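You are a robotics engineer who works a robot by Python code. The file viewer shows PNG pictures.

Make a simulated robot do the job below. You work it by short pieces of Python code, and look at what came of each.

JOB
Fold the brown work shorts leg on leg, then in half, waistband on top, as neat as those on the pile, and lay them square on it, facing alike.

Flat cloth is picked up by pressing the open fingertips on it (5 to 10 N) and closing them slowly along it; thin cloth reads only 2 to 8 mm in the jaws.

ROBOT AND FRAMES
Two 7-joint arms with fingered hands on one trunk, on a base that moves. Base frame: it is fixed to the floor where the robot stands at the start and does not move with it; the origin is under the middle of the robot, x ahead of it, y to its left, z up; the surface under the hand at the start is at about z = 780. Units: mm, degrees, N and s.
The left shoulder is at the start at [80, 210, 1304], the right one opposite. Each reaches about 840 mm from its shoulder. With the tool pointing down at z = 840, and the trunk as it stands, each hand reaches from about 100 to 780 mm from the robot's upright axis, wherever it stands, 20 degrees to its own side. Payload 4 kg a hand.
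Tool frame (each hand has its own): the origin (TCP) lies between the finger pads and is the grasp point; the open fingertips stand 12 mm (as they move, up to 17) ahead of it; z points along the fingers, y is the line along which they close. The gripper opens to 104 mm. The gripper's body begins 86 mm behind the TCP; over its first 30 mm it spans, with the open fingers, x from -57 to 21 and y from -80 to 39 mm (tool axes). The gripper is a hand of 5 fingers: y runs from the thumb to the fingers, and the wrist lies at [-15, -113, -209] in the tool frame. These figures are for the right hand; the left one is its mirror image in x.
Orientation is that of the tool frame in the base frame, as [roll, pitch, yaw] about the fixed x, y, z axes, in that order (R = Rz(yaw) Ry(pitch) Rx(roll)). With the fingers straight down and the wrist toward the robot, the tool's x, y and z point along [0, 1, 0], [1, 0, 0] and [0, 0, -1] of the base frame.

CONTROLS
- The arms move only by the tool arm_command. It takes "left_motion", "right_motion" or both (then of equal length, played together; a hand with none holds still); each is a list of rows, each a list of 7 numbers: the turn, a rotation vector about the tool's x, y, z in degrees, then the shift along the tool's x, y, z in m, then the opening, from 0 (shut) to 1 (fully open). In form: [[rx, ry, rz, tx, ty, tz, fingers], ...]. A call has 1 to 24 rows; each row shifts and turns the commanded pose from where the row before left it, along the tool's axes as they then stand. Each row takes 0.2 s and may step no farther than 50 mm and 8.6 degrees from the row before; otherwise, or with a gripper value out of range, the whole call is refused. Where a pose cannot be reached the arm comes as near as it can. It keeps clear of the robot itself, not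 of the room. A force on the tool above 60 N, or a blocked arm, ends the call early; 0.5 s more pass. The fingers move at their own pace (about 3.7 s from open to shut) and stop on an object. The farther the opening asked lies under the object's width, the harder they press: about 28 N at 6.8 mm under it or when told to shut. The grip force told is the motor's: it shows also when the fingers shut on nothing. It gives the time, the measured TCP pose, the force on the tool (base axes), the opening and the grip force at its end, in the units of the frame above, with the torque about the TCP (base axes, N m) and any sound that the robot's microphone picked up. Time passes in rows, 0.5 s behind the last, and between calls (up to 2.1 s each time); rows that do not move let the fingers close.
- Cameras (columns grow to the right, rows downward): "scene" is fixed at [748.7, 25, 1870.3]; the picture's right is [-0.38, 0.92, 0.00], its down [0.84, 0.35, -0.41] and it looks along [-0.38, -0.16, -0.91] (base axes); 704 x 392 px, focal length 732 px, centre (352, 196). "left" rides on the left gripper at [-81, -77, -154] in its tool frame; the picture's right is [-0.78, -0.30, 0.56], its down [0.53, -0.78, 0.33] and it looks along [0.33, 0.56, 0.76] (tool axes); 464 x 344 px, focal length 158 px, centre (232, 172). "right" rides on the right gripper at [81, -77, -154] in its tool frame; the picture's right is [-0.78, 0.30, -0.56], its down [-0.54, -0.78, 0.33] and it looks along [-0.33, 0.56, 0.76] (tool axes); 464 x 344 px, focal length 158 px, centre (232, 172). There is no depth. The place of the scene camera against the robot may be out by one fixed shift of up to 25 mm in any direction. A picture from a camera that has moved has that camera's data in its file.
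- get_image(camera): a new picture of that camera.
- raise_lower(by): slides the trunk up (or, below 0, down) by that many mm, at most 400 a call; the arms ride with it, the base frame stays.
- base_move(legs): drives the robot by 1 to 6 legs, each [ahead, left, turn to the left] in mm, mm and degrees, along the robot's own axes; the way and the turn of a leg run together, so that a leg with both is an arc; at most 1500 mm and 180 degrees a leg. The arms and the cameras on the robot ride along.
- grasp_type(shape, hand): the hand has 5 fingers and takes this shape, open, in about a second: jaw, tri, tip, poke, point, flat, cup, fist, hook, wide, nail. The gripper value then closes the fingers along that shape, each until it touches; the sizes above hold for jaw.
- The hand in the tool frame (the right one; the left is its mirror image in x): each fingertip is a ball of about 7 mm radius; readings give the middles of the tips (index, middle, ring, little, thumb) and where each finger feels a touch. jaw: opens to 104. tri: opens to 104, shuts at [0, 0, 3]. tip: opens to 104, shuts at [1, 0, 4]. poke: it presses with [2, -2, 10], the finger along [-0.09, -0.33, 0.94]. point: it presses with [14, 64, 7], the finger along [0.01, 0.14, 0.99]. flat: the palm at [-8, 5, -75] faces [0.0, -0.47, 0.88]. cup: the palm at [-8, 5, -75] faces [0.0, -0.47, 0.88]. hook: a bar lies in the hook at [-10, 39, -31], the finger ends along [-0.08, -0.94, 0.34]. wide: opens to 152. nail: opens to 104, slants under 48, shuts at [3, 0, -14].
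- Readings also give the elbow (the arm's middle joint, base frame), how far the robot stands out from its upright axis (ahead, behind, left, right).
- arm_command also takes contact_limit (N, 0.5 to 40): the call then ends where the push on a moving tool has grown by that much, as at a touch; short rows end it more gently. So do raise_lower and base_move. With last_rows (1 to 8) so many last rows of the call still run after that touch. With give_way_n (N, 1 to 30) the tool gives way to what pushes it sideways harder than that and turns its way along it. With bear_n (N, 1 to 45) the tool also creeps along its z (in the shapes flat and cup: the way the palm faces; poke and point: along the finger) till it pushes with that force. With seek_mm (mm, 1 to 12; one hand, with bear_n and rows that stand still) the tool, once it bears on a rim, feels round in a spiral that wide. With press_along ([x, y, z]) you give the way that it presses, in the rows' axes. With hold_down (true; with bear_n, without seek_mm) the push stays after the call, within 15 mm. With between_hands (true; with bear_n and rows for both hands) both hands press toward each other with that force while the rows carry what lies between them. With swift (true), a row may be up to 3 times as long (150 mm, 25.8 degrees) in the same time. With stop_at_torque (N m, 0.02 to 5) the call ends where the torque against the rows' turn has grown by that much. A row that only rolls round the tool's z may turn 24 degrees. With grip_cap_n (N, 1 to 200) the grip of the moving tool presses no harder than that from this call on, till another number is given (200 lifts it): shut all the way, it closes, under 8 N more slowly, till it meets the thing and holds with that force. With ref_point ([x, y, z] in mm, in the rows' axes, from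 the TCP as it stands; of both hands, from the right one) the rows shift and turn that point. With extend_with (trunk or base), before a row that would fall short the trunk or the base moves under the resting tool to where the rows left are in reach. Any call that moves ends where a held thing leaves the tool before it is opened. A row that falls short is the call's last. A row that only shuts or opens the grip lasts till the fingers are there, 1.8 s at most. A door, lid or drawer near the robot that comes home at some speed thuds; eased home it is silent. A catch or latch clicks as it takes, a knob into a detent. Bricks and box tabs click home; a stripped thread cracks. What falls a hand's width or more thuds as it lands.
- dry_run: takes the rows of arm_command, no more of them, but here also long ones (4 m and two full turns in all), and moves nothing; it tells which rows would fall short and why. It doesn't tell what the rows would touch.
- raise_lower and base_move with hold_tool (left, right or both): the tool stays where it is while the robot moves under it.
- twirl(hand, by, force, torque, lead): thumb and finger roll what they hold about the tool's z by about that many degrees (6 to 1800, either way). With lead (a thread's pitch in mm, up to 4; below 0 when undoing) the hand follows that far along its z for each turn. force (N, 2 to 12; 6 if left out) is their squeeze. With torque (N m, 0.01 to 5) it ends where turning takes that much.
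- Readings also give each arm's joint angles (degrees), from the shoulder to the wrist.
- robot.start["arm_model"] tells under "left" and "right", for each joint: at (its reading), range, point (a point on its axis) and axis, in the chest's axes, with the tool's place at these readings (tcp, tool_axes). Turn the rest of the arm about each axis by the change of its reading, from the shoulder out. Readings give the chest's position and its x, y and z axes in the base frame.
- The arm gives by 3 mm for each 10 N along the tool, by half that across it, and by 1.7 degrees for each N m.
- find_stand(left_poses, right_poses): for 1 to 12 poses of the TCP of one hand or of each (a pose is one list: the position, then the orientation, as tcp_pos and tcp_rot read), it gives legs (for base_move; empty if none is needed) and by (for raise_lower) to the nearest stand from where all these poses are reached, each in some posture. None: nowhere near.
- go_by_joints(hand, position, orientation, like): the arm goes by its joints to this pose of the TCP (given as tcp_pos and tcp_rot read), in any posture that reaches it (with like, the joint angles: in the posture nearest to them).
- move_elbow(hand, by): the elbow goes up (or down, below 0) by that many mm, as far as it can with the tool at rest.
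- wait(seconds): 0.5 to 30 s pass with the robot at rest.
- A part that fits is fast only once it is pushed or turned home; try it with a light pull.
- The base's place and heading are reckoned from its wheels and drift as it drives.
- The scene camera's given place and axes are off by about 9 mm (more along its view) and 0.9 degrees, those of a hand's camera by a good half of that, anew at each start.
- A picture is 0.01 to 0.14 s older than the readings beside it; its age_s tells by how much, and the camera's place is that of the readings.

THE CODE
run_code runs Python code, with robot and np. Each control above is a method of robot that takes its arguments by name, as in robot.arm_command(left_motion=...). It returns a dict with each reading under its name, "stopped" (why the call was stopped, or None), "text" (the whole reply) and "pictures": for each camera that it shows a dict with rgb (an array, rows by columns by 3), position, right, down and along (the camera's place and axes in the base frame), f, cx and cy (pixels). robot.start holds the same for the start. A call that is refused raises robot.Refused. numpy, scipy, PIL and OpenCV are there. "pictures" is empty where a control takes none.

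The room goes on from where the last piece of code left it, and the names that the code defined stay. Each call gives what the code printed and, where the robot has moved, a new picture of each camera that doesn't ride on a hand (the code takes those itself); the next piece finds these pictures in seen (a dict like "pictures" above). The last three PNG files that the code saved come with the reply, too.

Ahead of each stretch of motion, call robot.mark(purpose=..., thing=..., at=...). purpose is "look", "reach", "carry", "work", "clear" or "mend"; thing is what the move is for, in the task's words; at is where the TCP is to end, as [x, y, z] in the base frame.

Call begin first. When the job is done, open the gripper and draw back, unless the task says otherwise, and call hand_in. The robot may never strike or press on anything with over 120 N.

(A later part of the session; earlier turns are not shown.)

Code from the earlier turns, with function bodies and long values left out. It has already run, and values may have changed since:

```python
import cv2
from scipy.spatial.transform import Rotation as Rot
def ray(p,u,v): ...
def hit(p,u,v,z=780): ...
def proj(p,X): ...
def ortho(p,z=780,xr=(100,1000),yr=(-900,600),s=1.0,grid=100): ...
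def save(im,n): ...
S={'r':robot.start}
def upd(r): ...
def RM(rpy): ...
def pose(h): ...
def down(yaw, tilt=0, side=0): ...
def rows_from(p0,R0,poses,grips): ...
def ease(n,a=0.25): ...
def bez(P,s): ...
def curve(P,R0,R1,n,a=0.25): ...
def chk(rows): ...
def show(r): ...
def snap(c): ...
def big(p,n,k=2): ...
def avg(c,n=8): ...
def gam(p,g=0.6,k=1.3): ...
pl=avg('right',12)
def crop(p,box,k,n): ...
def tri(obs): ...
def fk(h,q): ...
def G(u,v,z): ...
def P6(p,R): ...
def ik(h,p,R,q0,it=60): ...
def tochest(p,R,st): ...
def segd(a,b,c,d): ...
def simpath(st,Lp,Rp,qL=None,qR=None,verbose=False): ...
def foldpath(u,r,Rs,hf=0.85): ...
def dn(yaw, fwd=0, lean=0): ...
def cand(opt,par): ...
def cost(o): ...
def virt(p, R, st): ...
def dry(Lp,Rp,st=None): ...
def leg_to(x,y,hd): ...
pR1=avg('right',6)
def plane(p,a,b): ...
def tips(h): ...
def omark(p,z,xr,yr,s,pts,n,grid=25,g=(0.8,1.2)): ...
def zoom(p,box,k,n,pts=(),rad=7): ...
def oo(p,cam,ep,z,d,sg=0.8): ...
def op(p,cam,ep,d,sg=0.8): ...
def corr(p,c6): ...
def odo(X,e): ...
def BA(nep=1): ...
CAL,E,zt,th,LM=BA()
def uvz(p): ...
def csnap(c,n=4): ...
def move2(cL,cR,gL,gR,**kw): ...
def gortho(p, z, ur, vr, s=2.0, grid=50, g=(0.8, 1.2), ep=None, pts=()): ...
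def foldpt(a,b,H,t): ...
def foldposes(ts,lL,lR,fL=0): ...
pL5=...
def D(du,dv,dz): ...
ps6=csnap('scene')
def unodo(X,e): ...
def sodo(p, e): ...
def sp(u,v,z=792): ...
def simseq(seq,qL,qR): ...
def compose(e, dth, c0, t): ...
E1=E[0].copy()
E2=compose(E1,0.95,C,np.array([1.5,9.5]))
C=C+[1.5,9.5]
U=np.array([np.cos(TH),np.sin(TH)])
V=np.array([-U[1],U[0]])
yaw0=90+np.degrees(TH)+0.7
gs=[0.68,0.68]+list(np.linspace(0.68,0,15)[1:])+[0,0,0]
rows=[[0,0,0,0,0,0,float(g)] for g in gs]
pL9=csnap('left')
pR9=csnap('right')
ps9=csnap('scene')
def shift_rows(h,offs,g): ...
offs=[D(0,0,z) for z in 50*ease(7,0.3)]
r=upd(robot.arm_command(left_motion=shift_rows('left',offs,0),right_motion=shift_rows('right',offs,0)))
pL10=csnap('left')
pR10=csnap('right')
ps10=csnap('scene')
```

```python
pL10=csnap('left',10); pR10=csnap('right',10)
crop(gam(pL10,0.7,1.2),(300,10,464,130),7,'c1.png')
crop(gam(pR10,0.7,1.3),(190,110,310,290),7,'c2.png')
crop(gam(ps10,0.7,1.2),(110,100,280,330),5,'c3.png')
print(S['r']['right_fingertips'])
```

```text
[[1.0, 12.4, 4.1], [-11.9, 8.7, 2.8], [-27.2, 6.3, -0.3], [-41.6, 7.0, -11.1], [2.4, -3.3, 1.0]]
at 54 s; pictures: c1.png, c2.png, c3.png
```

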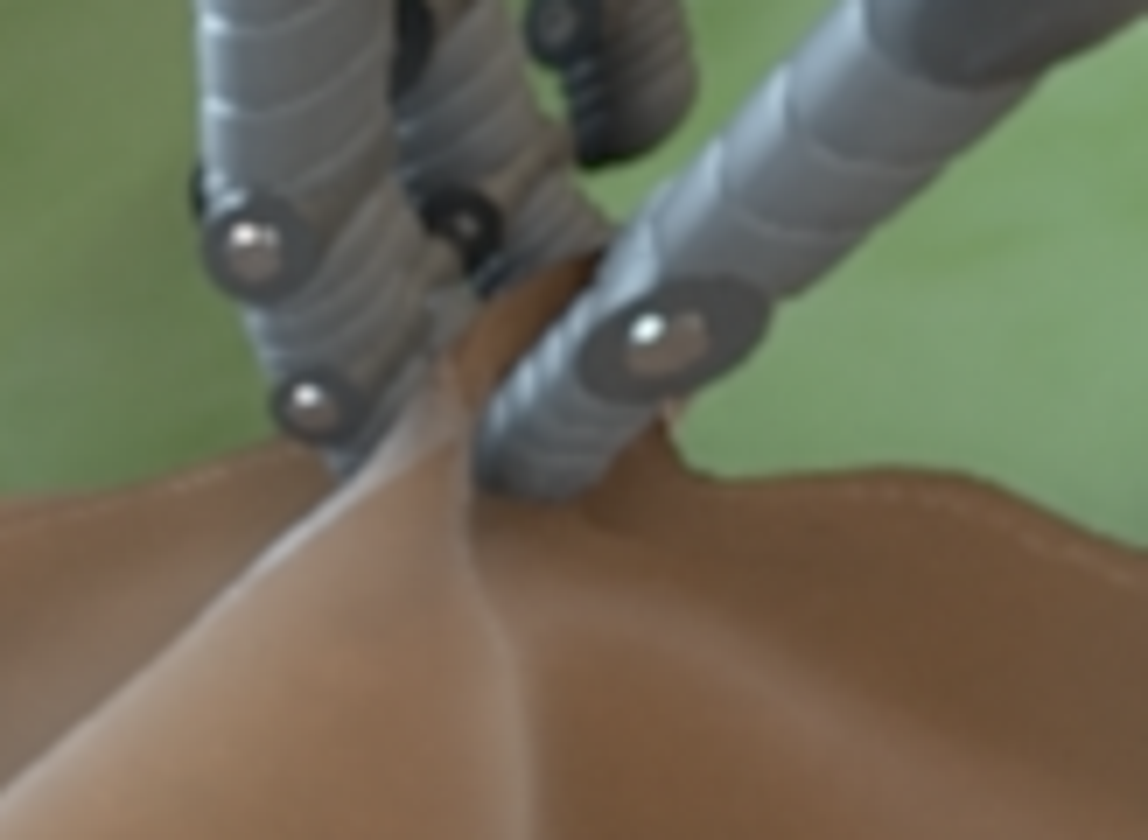

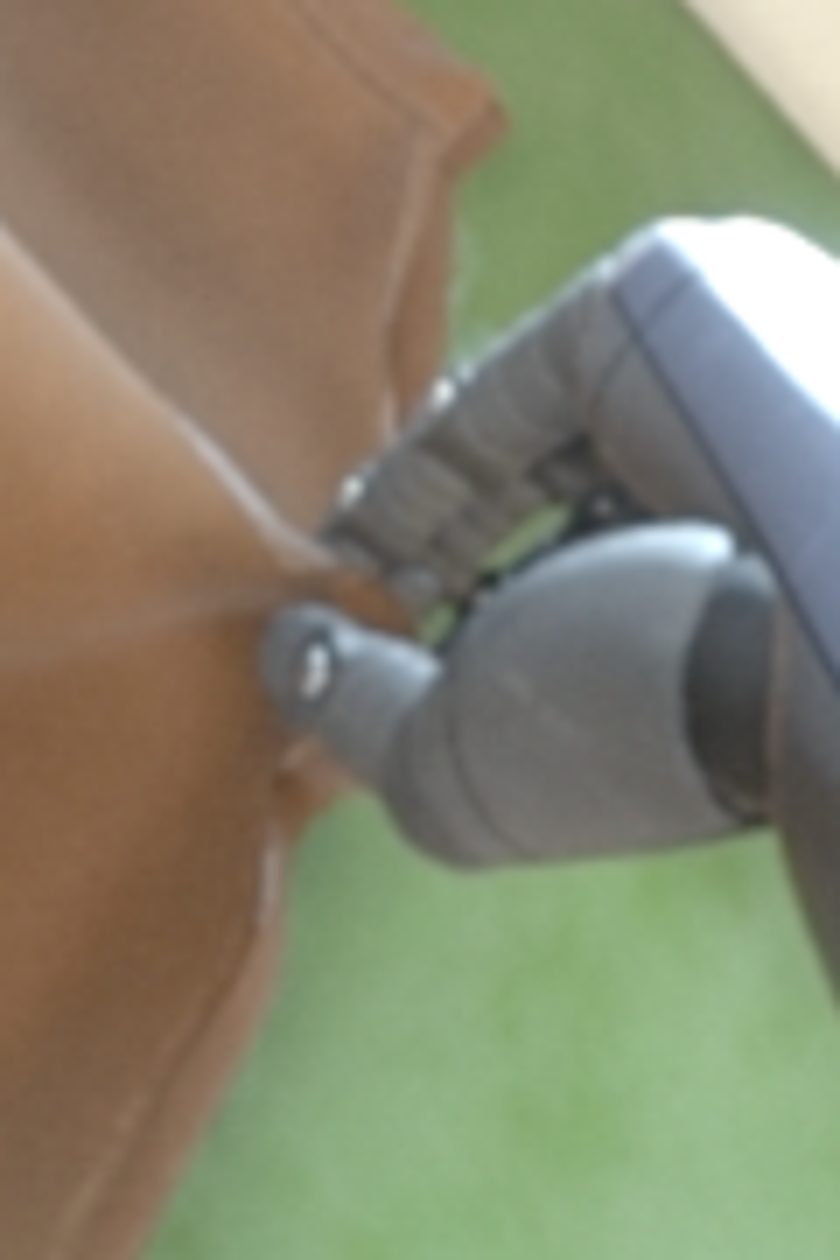

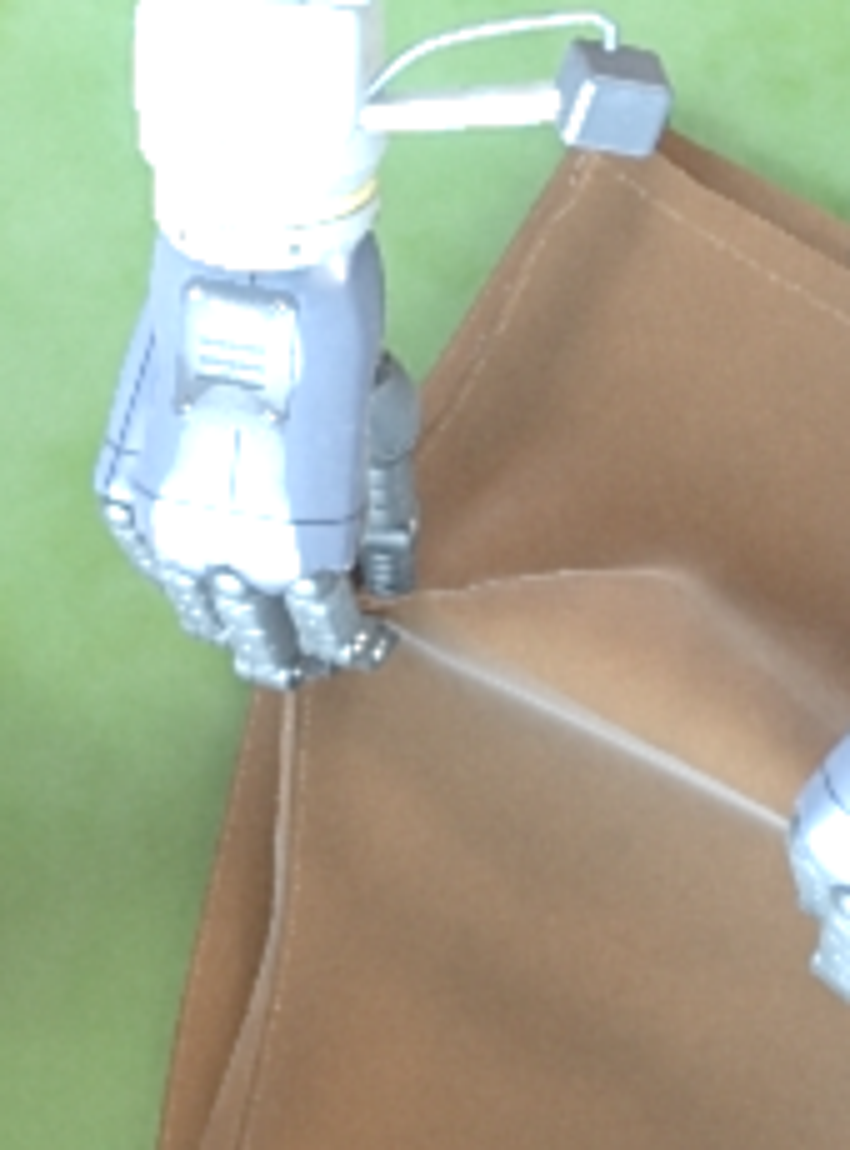

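```python
pL,RL=pose('left'); pR,RR=pose('right')
RL2=dn(yaw0-8,0,-5); RR2=dn(yaw0+8,0,5)
n=9
cL=curve([pL,pL+D(0,1,105)],RL,RL2,n,0.3); cR=curve([pR,pR+D(0,-1,104)],RR,RR2,n,0.3)
t=dry(cL,cR); print(t)
if t.startswith('every'):
    r=move2(cL,cR,0,0)
    pL10=csnap('left'); pR10=csnap('right'); ps10=csnap('scene')
    big(gam(pL10,0.7,1.2),'left.png'); big(gam(pR10,0.7,1.2),'right.png')
    crop(gam(ps10,0.7,1.2),(80,50,380,392),3,'c3.png')
```

```text
every row is in reach
left fingertips at the last pose, as now bent (base frame): [[474.0, -169.0, 940.0], [475.0, -157.0, 940.0], [476.0, -141.0, 941.0], [480.0, -124.0, 952.0], [458.0, -164.0, 943.0]]
right fingertips at the last pose, as now bent (base frame): [[459.0, -353.0, 940.0], [456.0, -367.0, 940.0], [454.0, -382.0, 942.0], [455.0, -398.0, 952.0], [443.0, -353.0, 944.0]]
stopped None clock 56.5
left tcp_pos=[461.6, -166.6, 943.0] tcp_rot=[179.6, 5.1, 77.0] force=[-0.5, -3.4, -2.0] width=8.8 gripper_force=27.5 joint angles=[12.2, 25.1, -22.5, 88.1, 11.3, -73.3, 6.2] elbow=[95.0, -23.0, 1024.0]
right tcp_pos=[446.1, -354.6, 943.8] tcp_rot=[179.1, -4.9, 93.3] force=[0.4, 1.6, -0.9] width=5.1 gripper_force=27.8 joint angles=[14.9, 32.5, -44.5, 84.5, 12.2, -70.8, 25.1] elbow=[81.0, -526.0, 1043.0]
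base [-112.8, -242.2, -5.1] chest [-110.0, -244.6, 1303.3]
at 57 s; pictures: scene, left.png, right.png, c3.png
```

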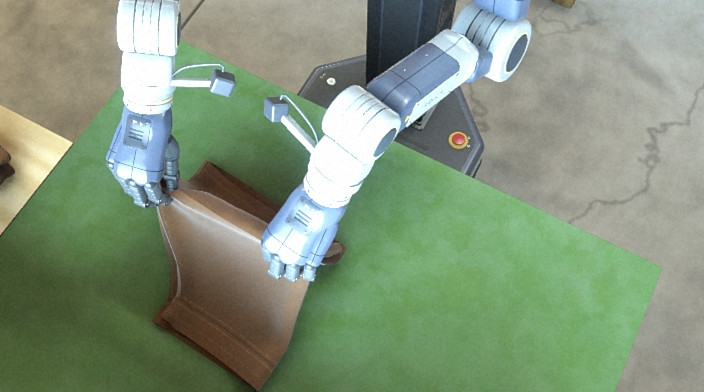

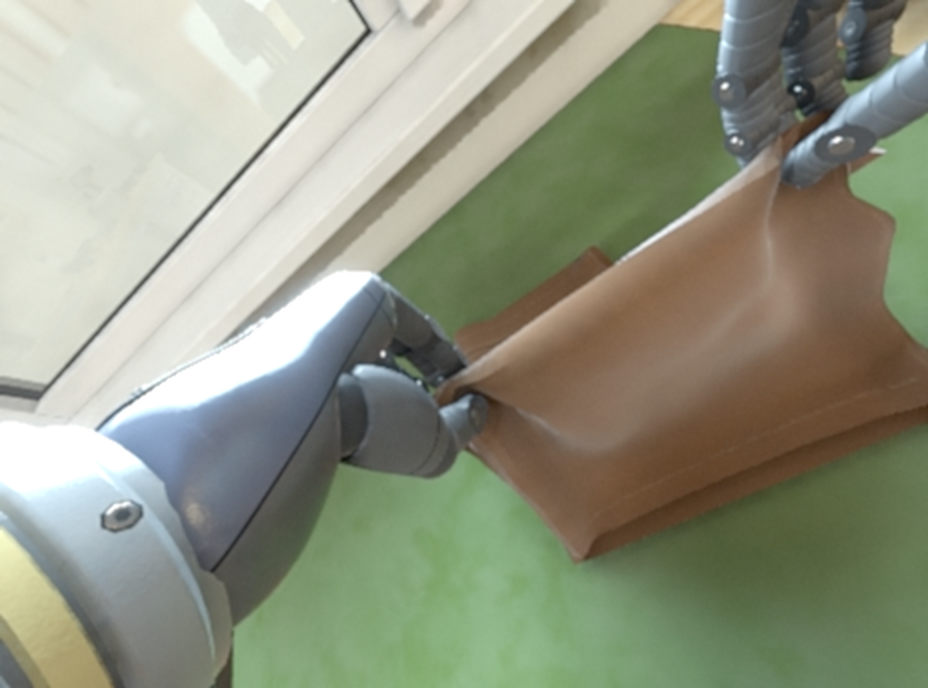

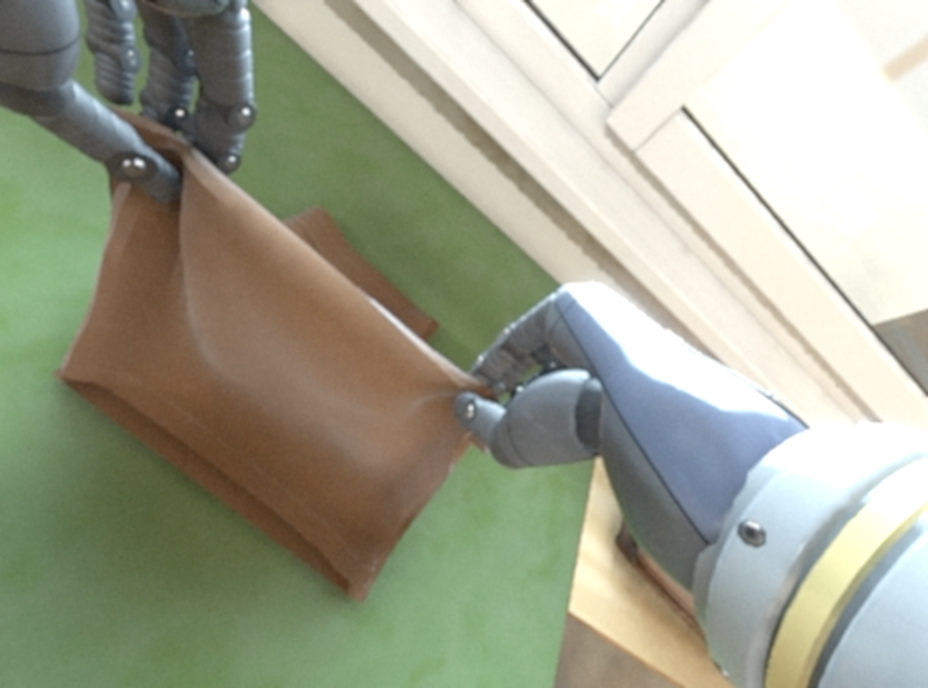

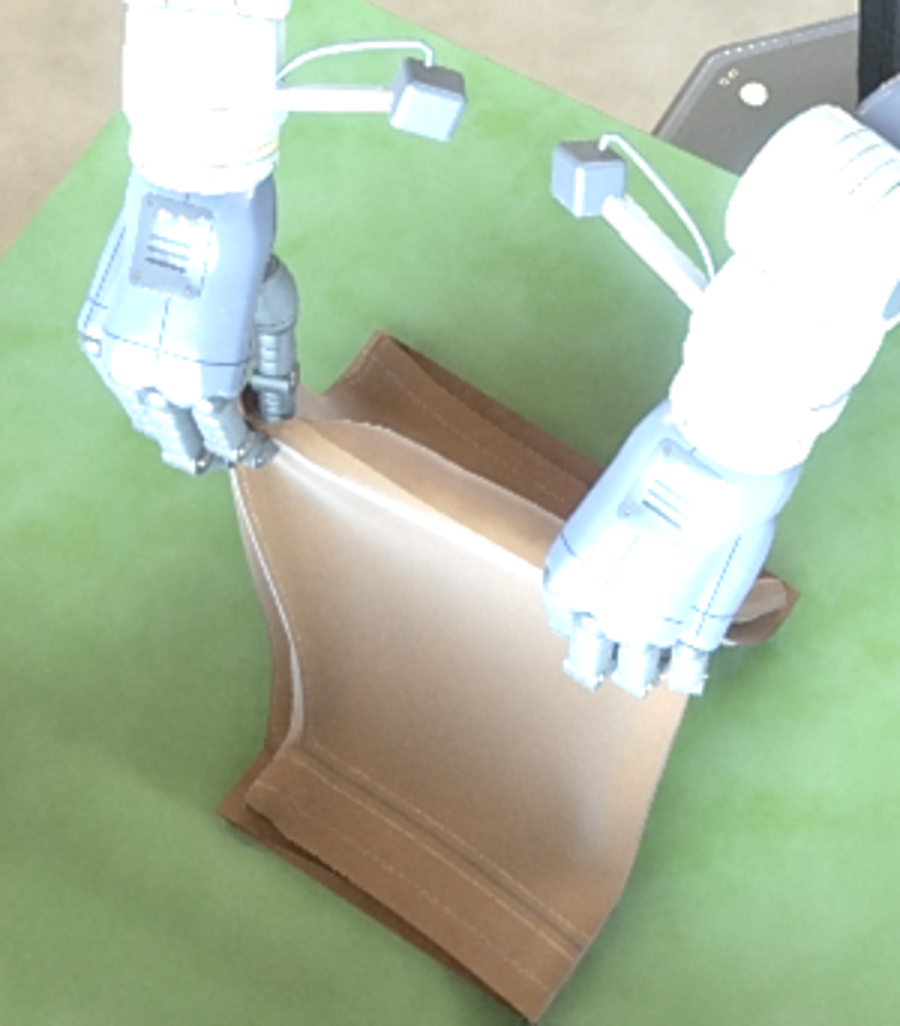

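```python
pL,RL=pose('left'); pR,RR=pose('right')
n=12
cL=curve([pL,np.r_[pL[:2],1112]],RL,RL2,n,0.3); cR=curve([pR,np.r_[pR[:2],1112]],RR,RR2,n,0.3)
t=dry(cL,cR); print(t)
if t.startswith('every'):
    r=move2(cL,cR,0,0)
    pL11=csnap('left'); pR11=csnap('right'); ps11=csnap('scene')
    big(gam(pL11,0.7,1.2),'left.png'); big(gam(pR11,0.7,1.2),'right.png')
    crop(gam(ps11,0.7,1.2),(30,50,330,392),3,'c3.png')
```

```text
every row is in reach
left fingertips at the last pose, as now bent (base frame): [[474.0, -169.0, 1109.0], [474.0, -157.0, 1109.0], [475.0, -141.0, 1110.0], [480.0, -124.0, 1121.0], [457.0, -164.0, 1112.0]]
right fingertips at the last pose, as now bent (base frame): [[459.0, -353.0, 1108.0], [456.0, -366.0, 1108.0], [453.0, -381.0, 1110.0], [456.0, -397.0, 1120.0], [443.0, -353.0, 1112.0]]
stopped None clock 59.3
left tcp_pos=[461.7, -166.4, 1111.4] tcp_rot=[179.2, 4.9, 76.8] force=[-1.0, -3.6, -1.7] width=8.8 gripper_force=28.3 joint angles=[9.9, 46.1, -19.6, 96.1, 17.3, -100.4, 12.2] elbow=[188.0, -21.0, 1082.0]
right tcp_pos=[446.9, -354.0, 1111.6] tcp_rot=[179.2, -4.9, 93.3] force=[0.3, 2.8, -3.0] width=4.0 gripper_force=28.1 joint angles=[9.9, 53.0, -36.8, 91.8, 22.5, -95.9, 28.5] elbow=[164.0, -534.0, 1110.0]
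base [-112.8, -242.2, -5.1] chest [-109.5, -244.7, 1303.1]
at 62 s; pictures: scene, left.png, right.png, c3.png
```

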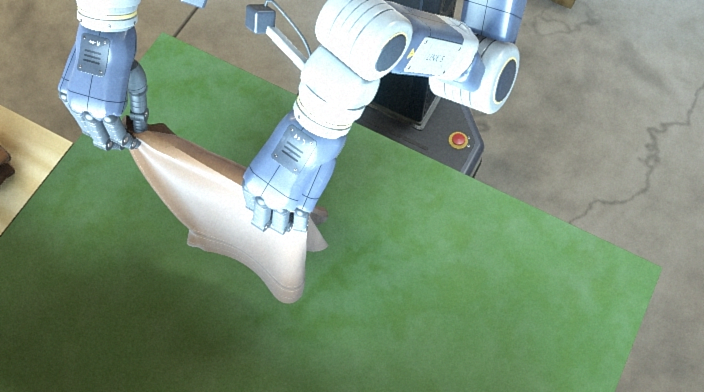

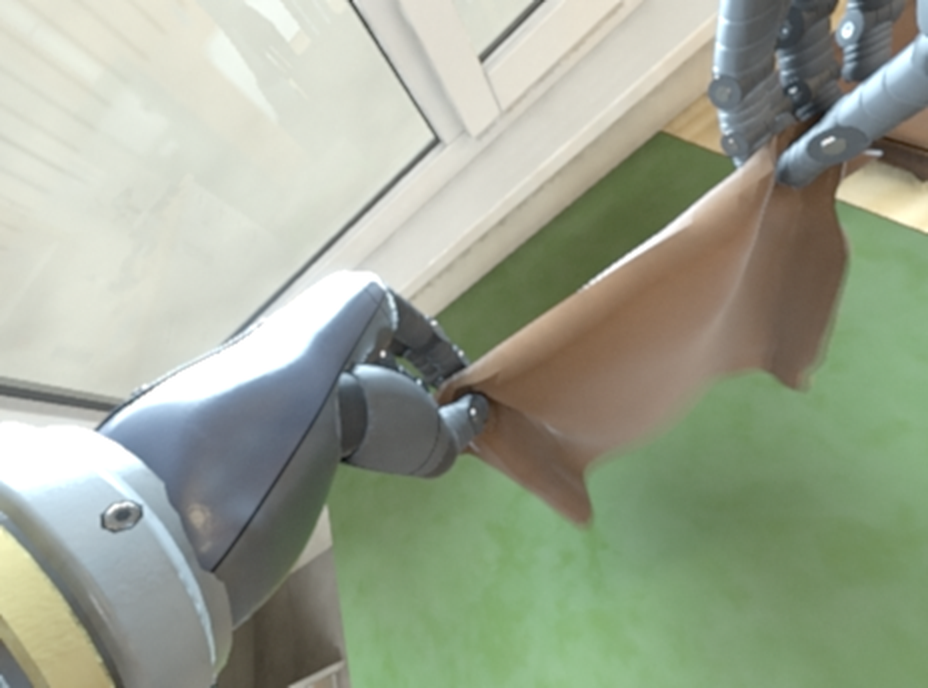

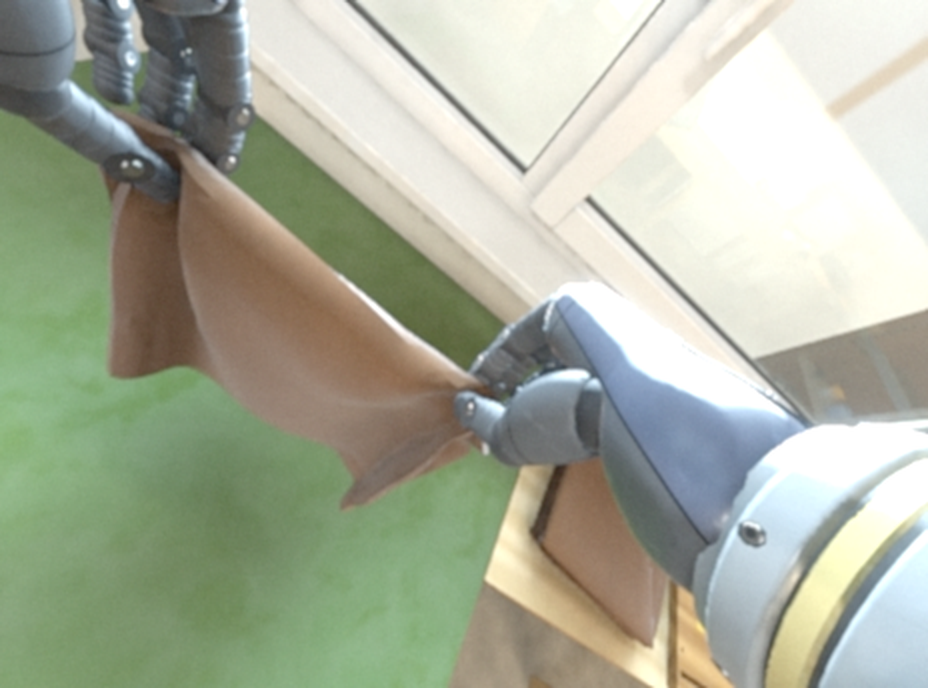

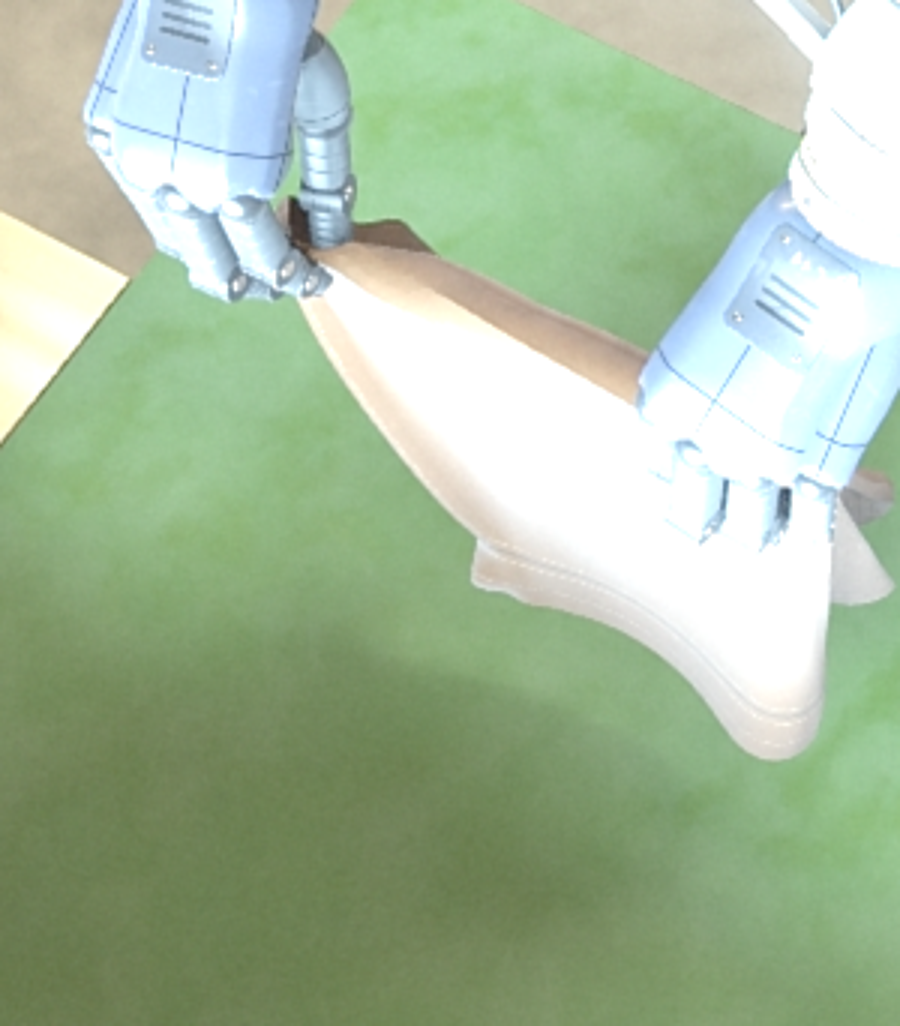

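```python
so=sodo(ps11,E2)
print('TCP',uvz(pose('left')[0]),uvz(pose('right')[0]))
for nm,obs in [('inner hem',[(pL11,295,261.5),(pR11,56,188)]),('outer hem',[(pL11,402.5,194),(pR11,171.5,253.5)])]:
    X,e=tri(obs); print(nm,uvz(X),e,(proj(so,X)[0]-[30,50])*3)
for nm,px in [('waist outer',(472,582)),('waist centre',(780,758)),('corner a',(893,590)),('corner b',(893,490))]:
    print(nm,[uvz(hit(so,30+px[0]/3,50+px[1]/3,z)) for z in (855,870,920)])
plc=corr(pl,CAL['right']); pR1c=corr(pR1,CAL['right'])
def inv_e(p,e):
    q=dict(p); Rz=Rot.from_euler('z',-e[2],degrees=True); q['position']=unodo(p['position'],e)
    for k in ['right','down','along']: q[k]=Rz.apply(p[k])
    return q
a1=inv_e(pR1c,E1); a5=inv_e(pL5,E1); a11=inv_e(pR11,E2)
print('NL',tri([(plc,55+650/7,80+864/7),(a1,200+405/7,170+925/7),(ps6,10.5,157)]))
print('NR',tri([(plc,55+1155/7,80+530/7),(a1,200+763/7,170+725/7)]))
print('FL',tri([(plc,55+103/7,80+222/7),(a5,81,179),(a1,200+272/7,170+265/7)]))
for nm,px in [('NL',(650,864)),('NR',(1155,530)),('FL',(103,222)),('FR',(655,108)),('hem',(935,197)),('hem2',(975,215))]:
    print(nm,hit(plc,55+px[0]/7,80+px[1]/7,819).round(1),hit(plc,55+px[0]/7,80+px[1]/7,810).round(1))
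crop(gam(pR11,0.7,1.2),(230,210,370,344),7,'c2.png')
crop(gam(pL5,0.7,1.3),(65,40,165,200),7,'c1.png')
crop(gam(ps11,1.5,1.0),(170,110,350,320),5,'c3.png')
```

```text
TCP [  35.6  -43.7 1111.4] [  39.  -231.8 1111.6]
inner hem [-35.  -39.7 972.6] [1.0, 1.0] [869.04032233 446.02060156]
outer hem [ -26.  -232.1  929.5] [0.4, 0.4] [513.28688265 322.27555836]
waist outer [array([  78.2, -204.3,  855. ]), array([  81.4, -198.5,  870. ]), array([  92.1, -179.3,  920. ])]
waist centre [array([ 82.7, -26.6, 855. ]), array([ 85.9, -23.4, 870. ]), array([ 96.4, -13. , 920. ])]
corner a [array([-16.7, -20.8, 855. ]), array([-12.1, -17.8, 870. ]), array([  3.3,  -7.6, 920. ])]
corner b [array([-63.1, -46.8, 855. ]), array([-57.8, -43.4, 870. ]), array([-40.1, -31.9, 920. ])]
NL (array([ 454.3, -686.6,  819.8]), [1.7, 1.4, 2.7])
NR (array([ 390.6, -945. ,  823.4]), [0.5, 0.5])
FL (array([ 715.3, -743.8,  816.1]), [0.6, 3.7, 4.0])
NL [ 455.7 -687.6  819. ] [ 455.8 -689.5  810. ]
NR [ 389.8 -948.   819. ] [ 388.4 -955.4  810. ]
FL [ 713.  -743.2  819. ] [ 718.5 -746.3  810. ]
FR [ 668.8 -927.3  819. ] [ 673.3 -934.3  810. ]
hem [  574.7 -1005.1   819. ] [  577.3 -1013.8   810. ]
hem2 [  557.1 -1015.5   819. ] [  559.3 -1024.4   810. ]
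at 62 s; pictures: c2.png, c1.png, c3.png
```

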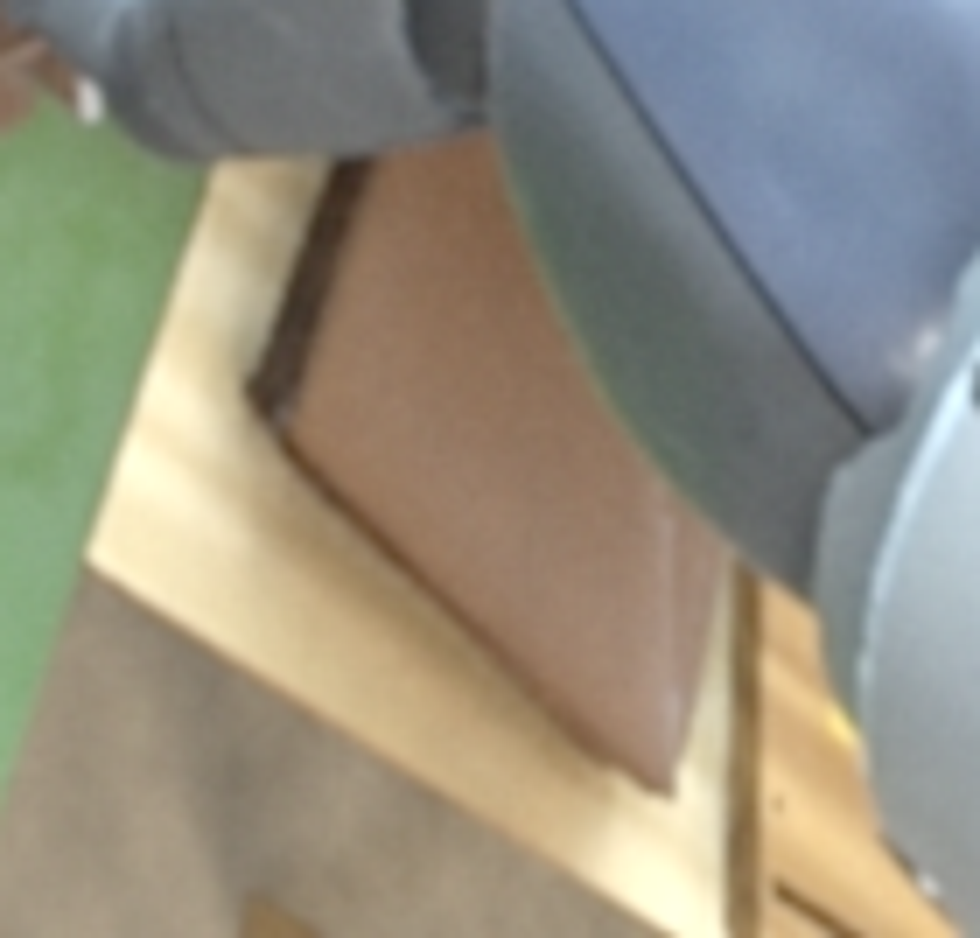

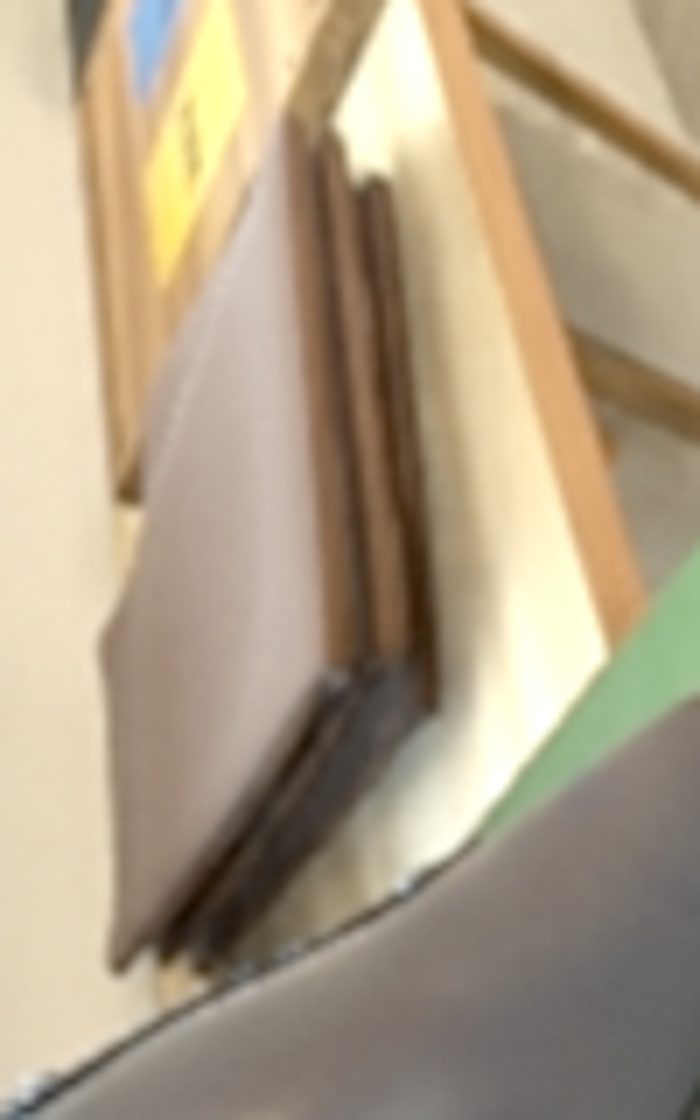

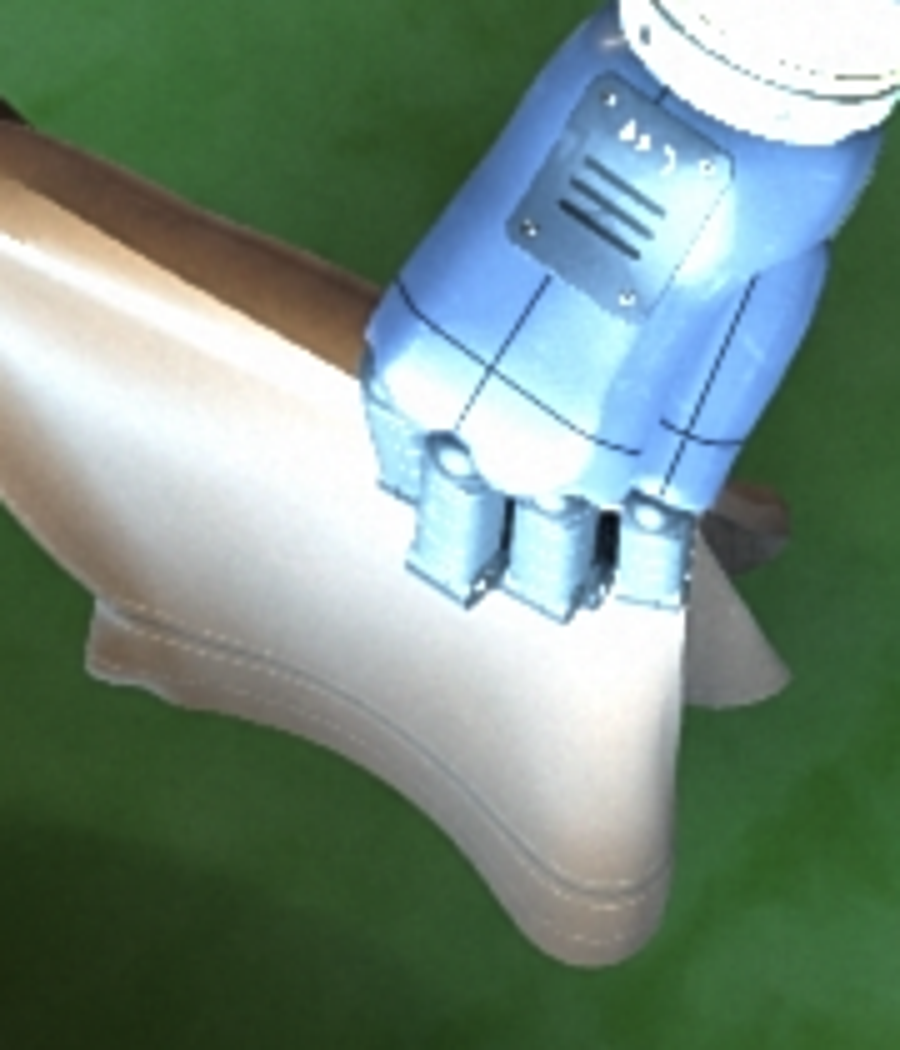

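```python
PW={'NL':np.array([455,-687,820.]),'NR':np.array([390,-946,821.]),'FL':np.array([713,-743,818.]),'FR':np.array([669,-927,819.])}
def setpile(e):
    global PO,PA,PB,PH
    PO=odo(PW['NL'],e); PH=-13+e[2]; PA=np.array([np.cos(np.radians(PH)),np.sin(np.radians(PH)),0]); PB=np.array([-PA[1],PA[0],0])
def PP(a,b,z): q=PO+a*PA+b*PB; return np.array([q[0],q[1],z])
def abz(p): d=np.array(p)-PO; return np.array([d@PA,d@PB,p[2]]).round(1)
setpile(E2)
st3=np.array([*PP(-605,-150,0)[:2],PH,1304]); print(st3,uvz([*st3[:2],0]))
def dp(toe,side,pitch,lean=5):
    # hand pose in the pile frame: side=+1 left, -1 right; pitch swings the fingers forward
    R0=Rot.from_rotvec(PA*np.radians(-side*lean))*down(90+PH-side*toe)
    return Rot.from_rotvec(-PB*np.radians(pitch))*R0
Lp=[(PP(a,-37,z),dp(8,1,pt)) for a,z,pt in [(0,1112,0),(120,1112,25),(245,1100,45),(240,1010,45),(150,950,48),(18,840,50)]]
Rp=[(PP(a,-225,z),dp(8,-1,pt)) for a,z,pt in [(0,1112,0),(120,1112,25),(245,1100,45),(240,1010,45),(150,950,48),(18,840,50)]]
print(dry(Lp,Rp,st3))
q=simseq([(st3,a,b) for a,b in zip(Lp,Rp)],S['r']['left_joint angles'],S['r']['right_joint angles'])
```

```text
[-162.42113402 -693.78351991  -12.43865066 1304.        ] [-534.6 -628.9    0. ]
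every row is in reach
left fingertips at the last pose, as now bent (base frame): [[528.0, -187.0, 847.0], [529.0, -175.0, 847.0], [529.0, -158.0, 847.0], [524.0, -141.0, 857.0], [515.0, -182.0, 837.0]]
right fingertips at the last pose, as now bent (base frame): [[511.0, -372.0, 847.0], [509.0, -385.0, 845.0], [505.0, -401.0, 844.0], [497.0, -416.0, 854.0], [498.0, -372.0, 838.0]]
[-162. -694.  -12.] [  7.  52. -21.  84.  17. -94.  13.] 0 [ 11.  56. -36.  83.  25. -91.  25.] 0 clr 188 ext 419 424 elb z 1104 1125
[-162. -694.  -12.] [  6.  50. -22.  71.  11. -56.   9.] 0 [ 11.  54. -38.  70.  13. -54.  23.] 0 clr 188 ext 465 469 elb z 1096 1117
[-162. -694.  -12.] [  1.  61. -21.  32.   9.  -9.   8.] 0 [ -2.  63. -25.  29. -13.  -9.  34.] 0 clr 188 ext 566 570 elb z 1143 1150
[-162. -694.  -12.] [ -3.  60. -17.  15.   5.   8.   8.] 0 [-11.  63.  27.  11. -40.  10.  12.] 0 clr 188 ext 590 594 elb z 1139 1151
[-162. -694.  -12.] [ -2.  35. -10.  44.   9.   7.  -5.] 0 [-25.  38.  35.  42. -60.  11.  35.] 0 clr 188 ext 542 546 elb z 1047 1059
[-162. -694.  -12.] [ -2.  12. -10.  51.   7.  24.  -7.] 0 [-52.  20.  63.  49. -37.  28.  12.] 0 clr 188 ext 525 529 elb z 1007 1020
at 62 s; pictures: scene
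```

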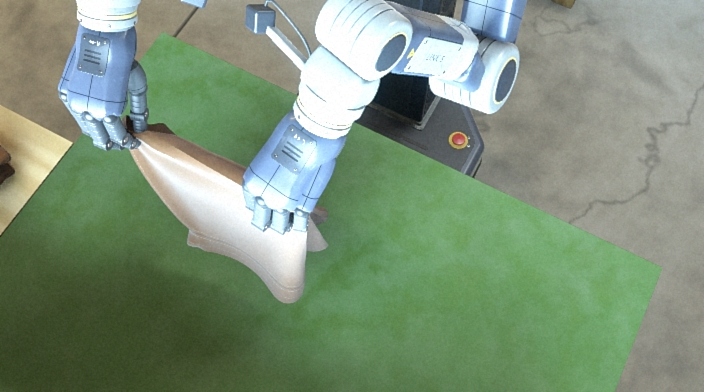

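```python
st3=np.array([*G(-530,-640,0)[:2],PH,1304]); lg=leg_to(*st3[:3]); print(lg, abz([*st3[:2],0]))
robot.mark(purpose="carry",thing="folded brown work shorts to the pile",at=[float(x) for x in PP(18,-37,838)])
r=upd(robot.base_move(legs=[lg])); show(r)
pL12=csnap('left'); pR12=csnap('right'); ps12=csnap('scene')
big(gam(pL12,0.7,1.2),'left.png'); big(gam(pR12,0.7,1.2),'right.png')
print(abz(pose('left')[0]),abz(pose('right')[0]))
```

```text
[25.037264639237776, -464.9762545096816, -7.338650659473382] [-599.1 -160.4    0. ]
stopped None clock 65.0
left tcp_pos=[423.2, -678.0, 1111.6] tcp_rot=[179.2, 4.9, 70.6] force=[-1.7, -3.3, -1.4] width=8.8 gripper_force=27.7 joint angles=[9.9, 46.2, -19.6, 96.1, 17.4, -100.4, 12.2] elbow=[167.0, -504.0, 1082.0]
right tcp_pos=[387.9, -863.2, 1111.7] tcp_rot=[179.2, -4.9, 87.2] force=[2.3, 3.8, -1.5] width=4.0 gripper_force=28.3 joint angles=[9.9, 52.9, -36.8, 91.9, 22.5, -96.0, 28.5] elbow=[88.0, -1011.0, 1110.0]
base [-159.3, -694.3, -11.7] chest [-153.1, -694.6, 1303.1]
[ -36.5   -8.4 1111.6] [ -31.1 -196.9 1111.7]
at 68 s; pictures: scene, left.png, right.png
```

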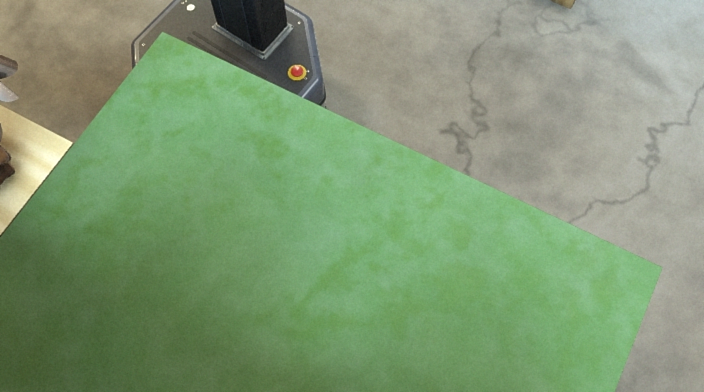

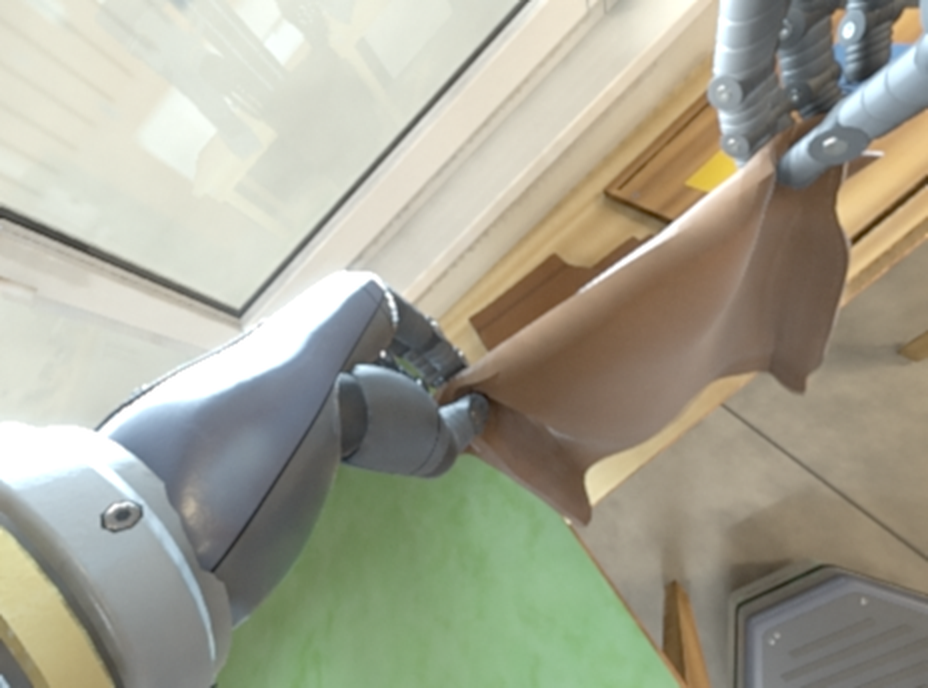

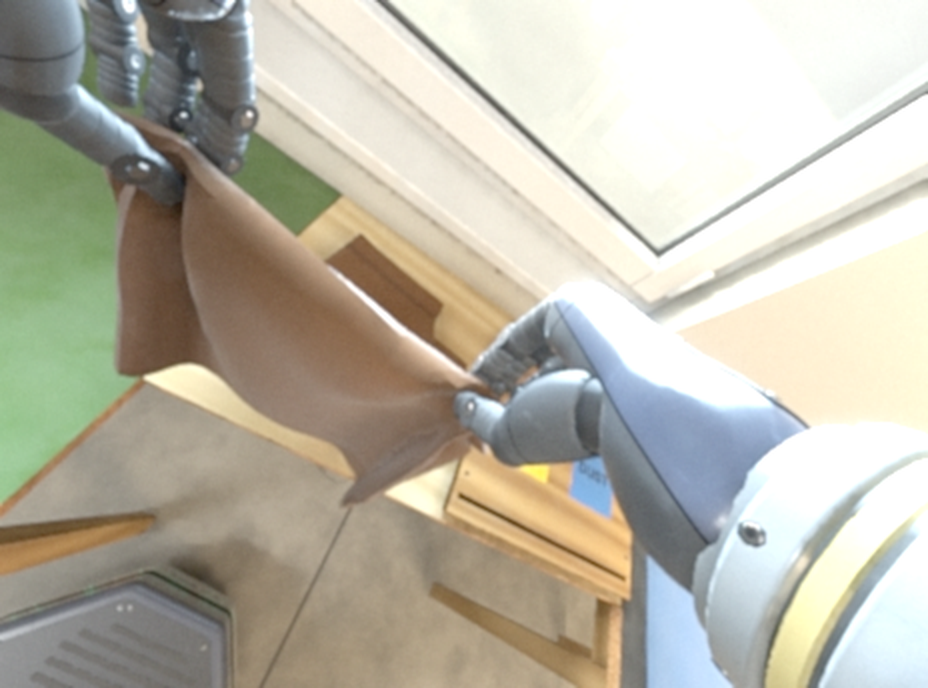

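```python
def portho(p,z,ar=(-150,400),br=(-420,130),s=2.0,g=(0.8,1.2),outline=True):
    global C,U,V
    sv=(C,U,V); C,U,V=PO[:2],PA[:2],PB[:2]
    im=gortho(p,z,ar,br,s,g=g); C,U,V=sv
    if outline:
        pts=np.array([(0,0),(264,3.5),(262,-186),(222,-188),(188,-208),(191,-289),(-5,-267)])
        cv2.polylines(im,[np.stack([(br[1]-pts[:,1])*s,(ar[1]-pts[:,0])*s],1).astype(np.int32)],True,(0,255,255),1)
    return im
save(portho(pL12,819),'o_left.png'); save(portho(pR12,819),'o_right.png')
print('FL',[abz(hit(p,*uv,818)) for p,uv in [(pL12,(234.5,159.5)),(pR12,(180.5,117))]])
print('FR',[abz(hit(p,*uv,819)) for p,uv in [(pL12,(277,126.5)),(pR12,(221.5,151.5))]])
save(portho(sodo(inv_e(plc,np.zeros(3)),E2),819),'o_pile.png')
```

```text
FL [array([263.4,  25. , 818. ]), array([265.3,  27.5, 818. ])]
FR [array([ 262. , -163.9,  819. ]), array([ 265.2, -159.6,  819. ])]
at 68 s; pictures: o_left.png, o_right.png, o_pile.png
```

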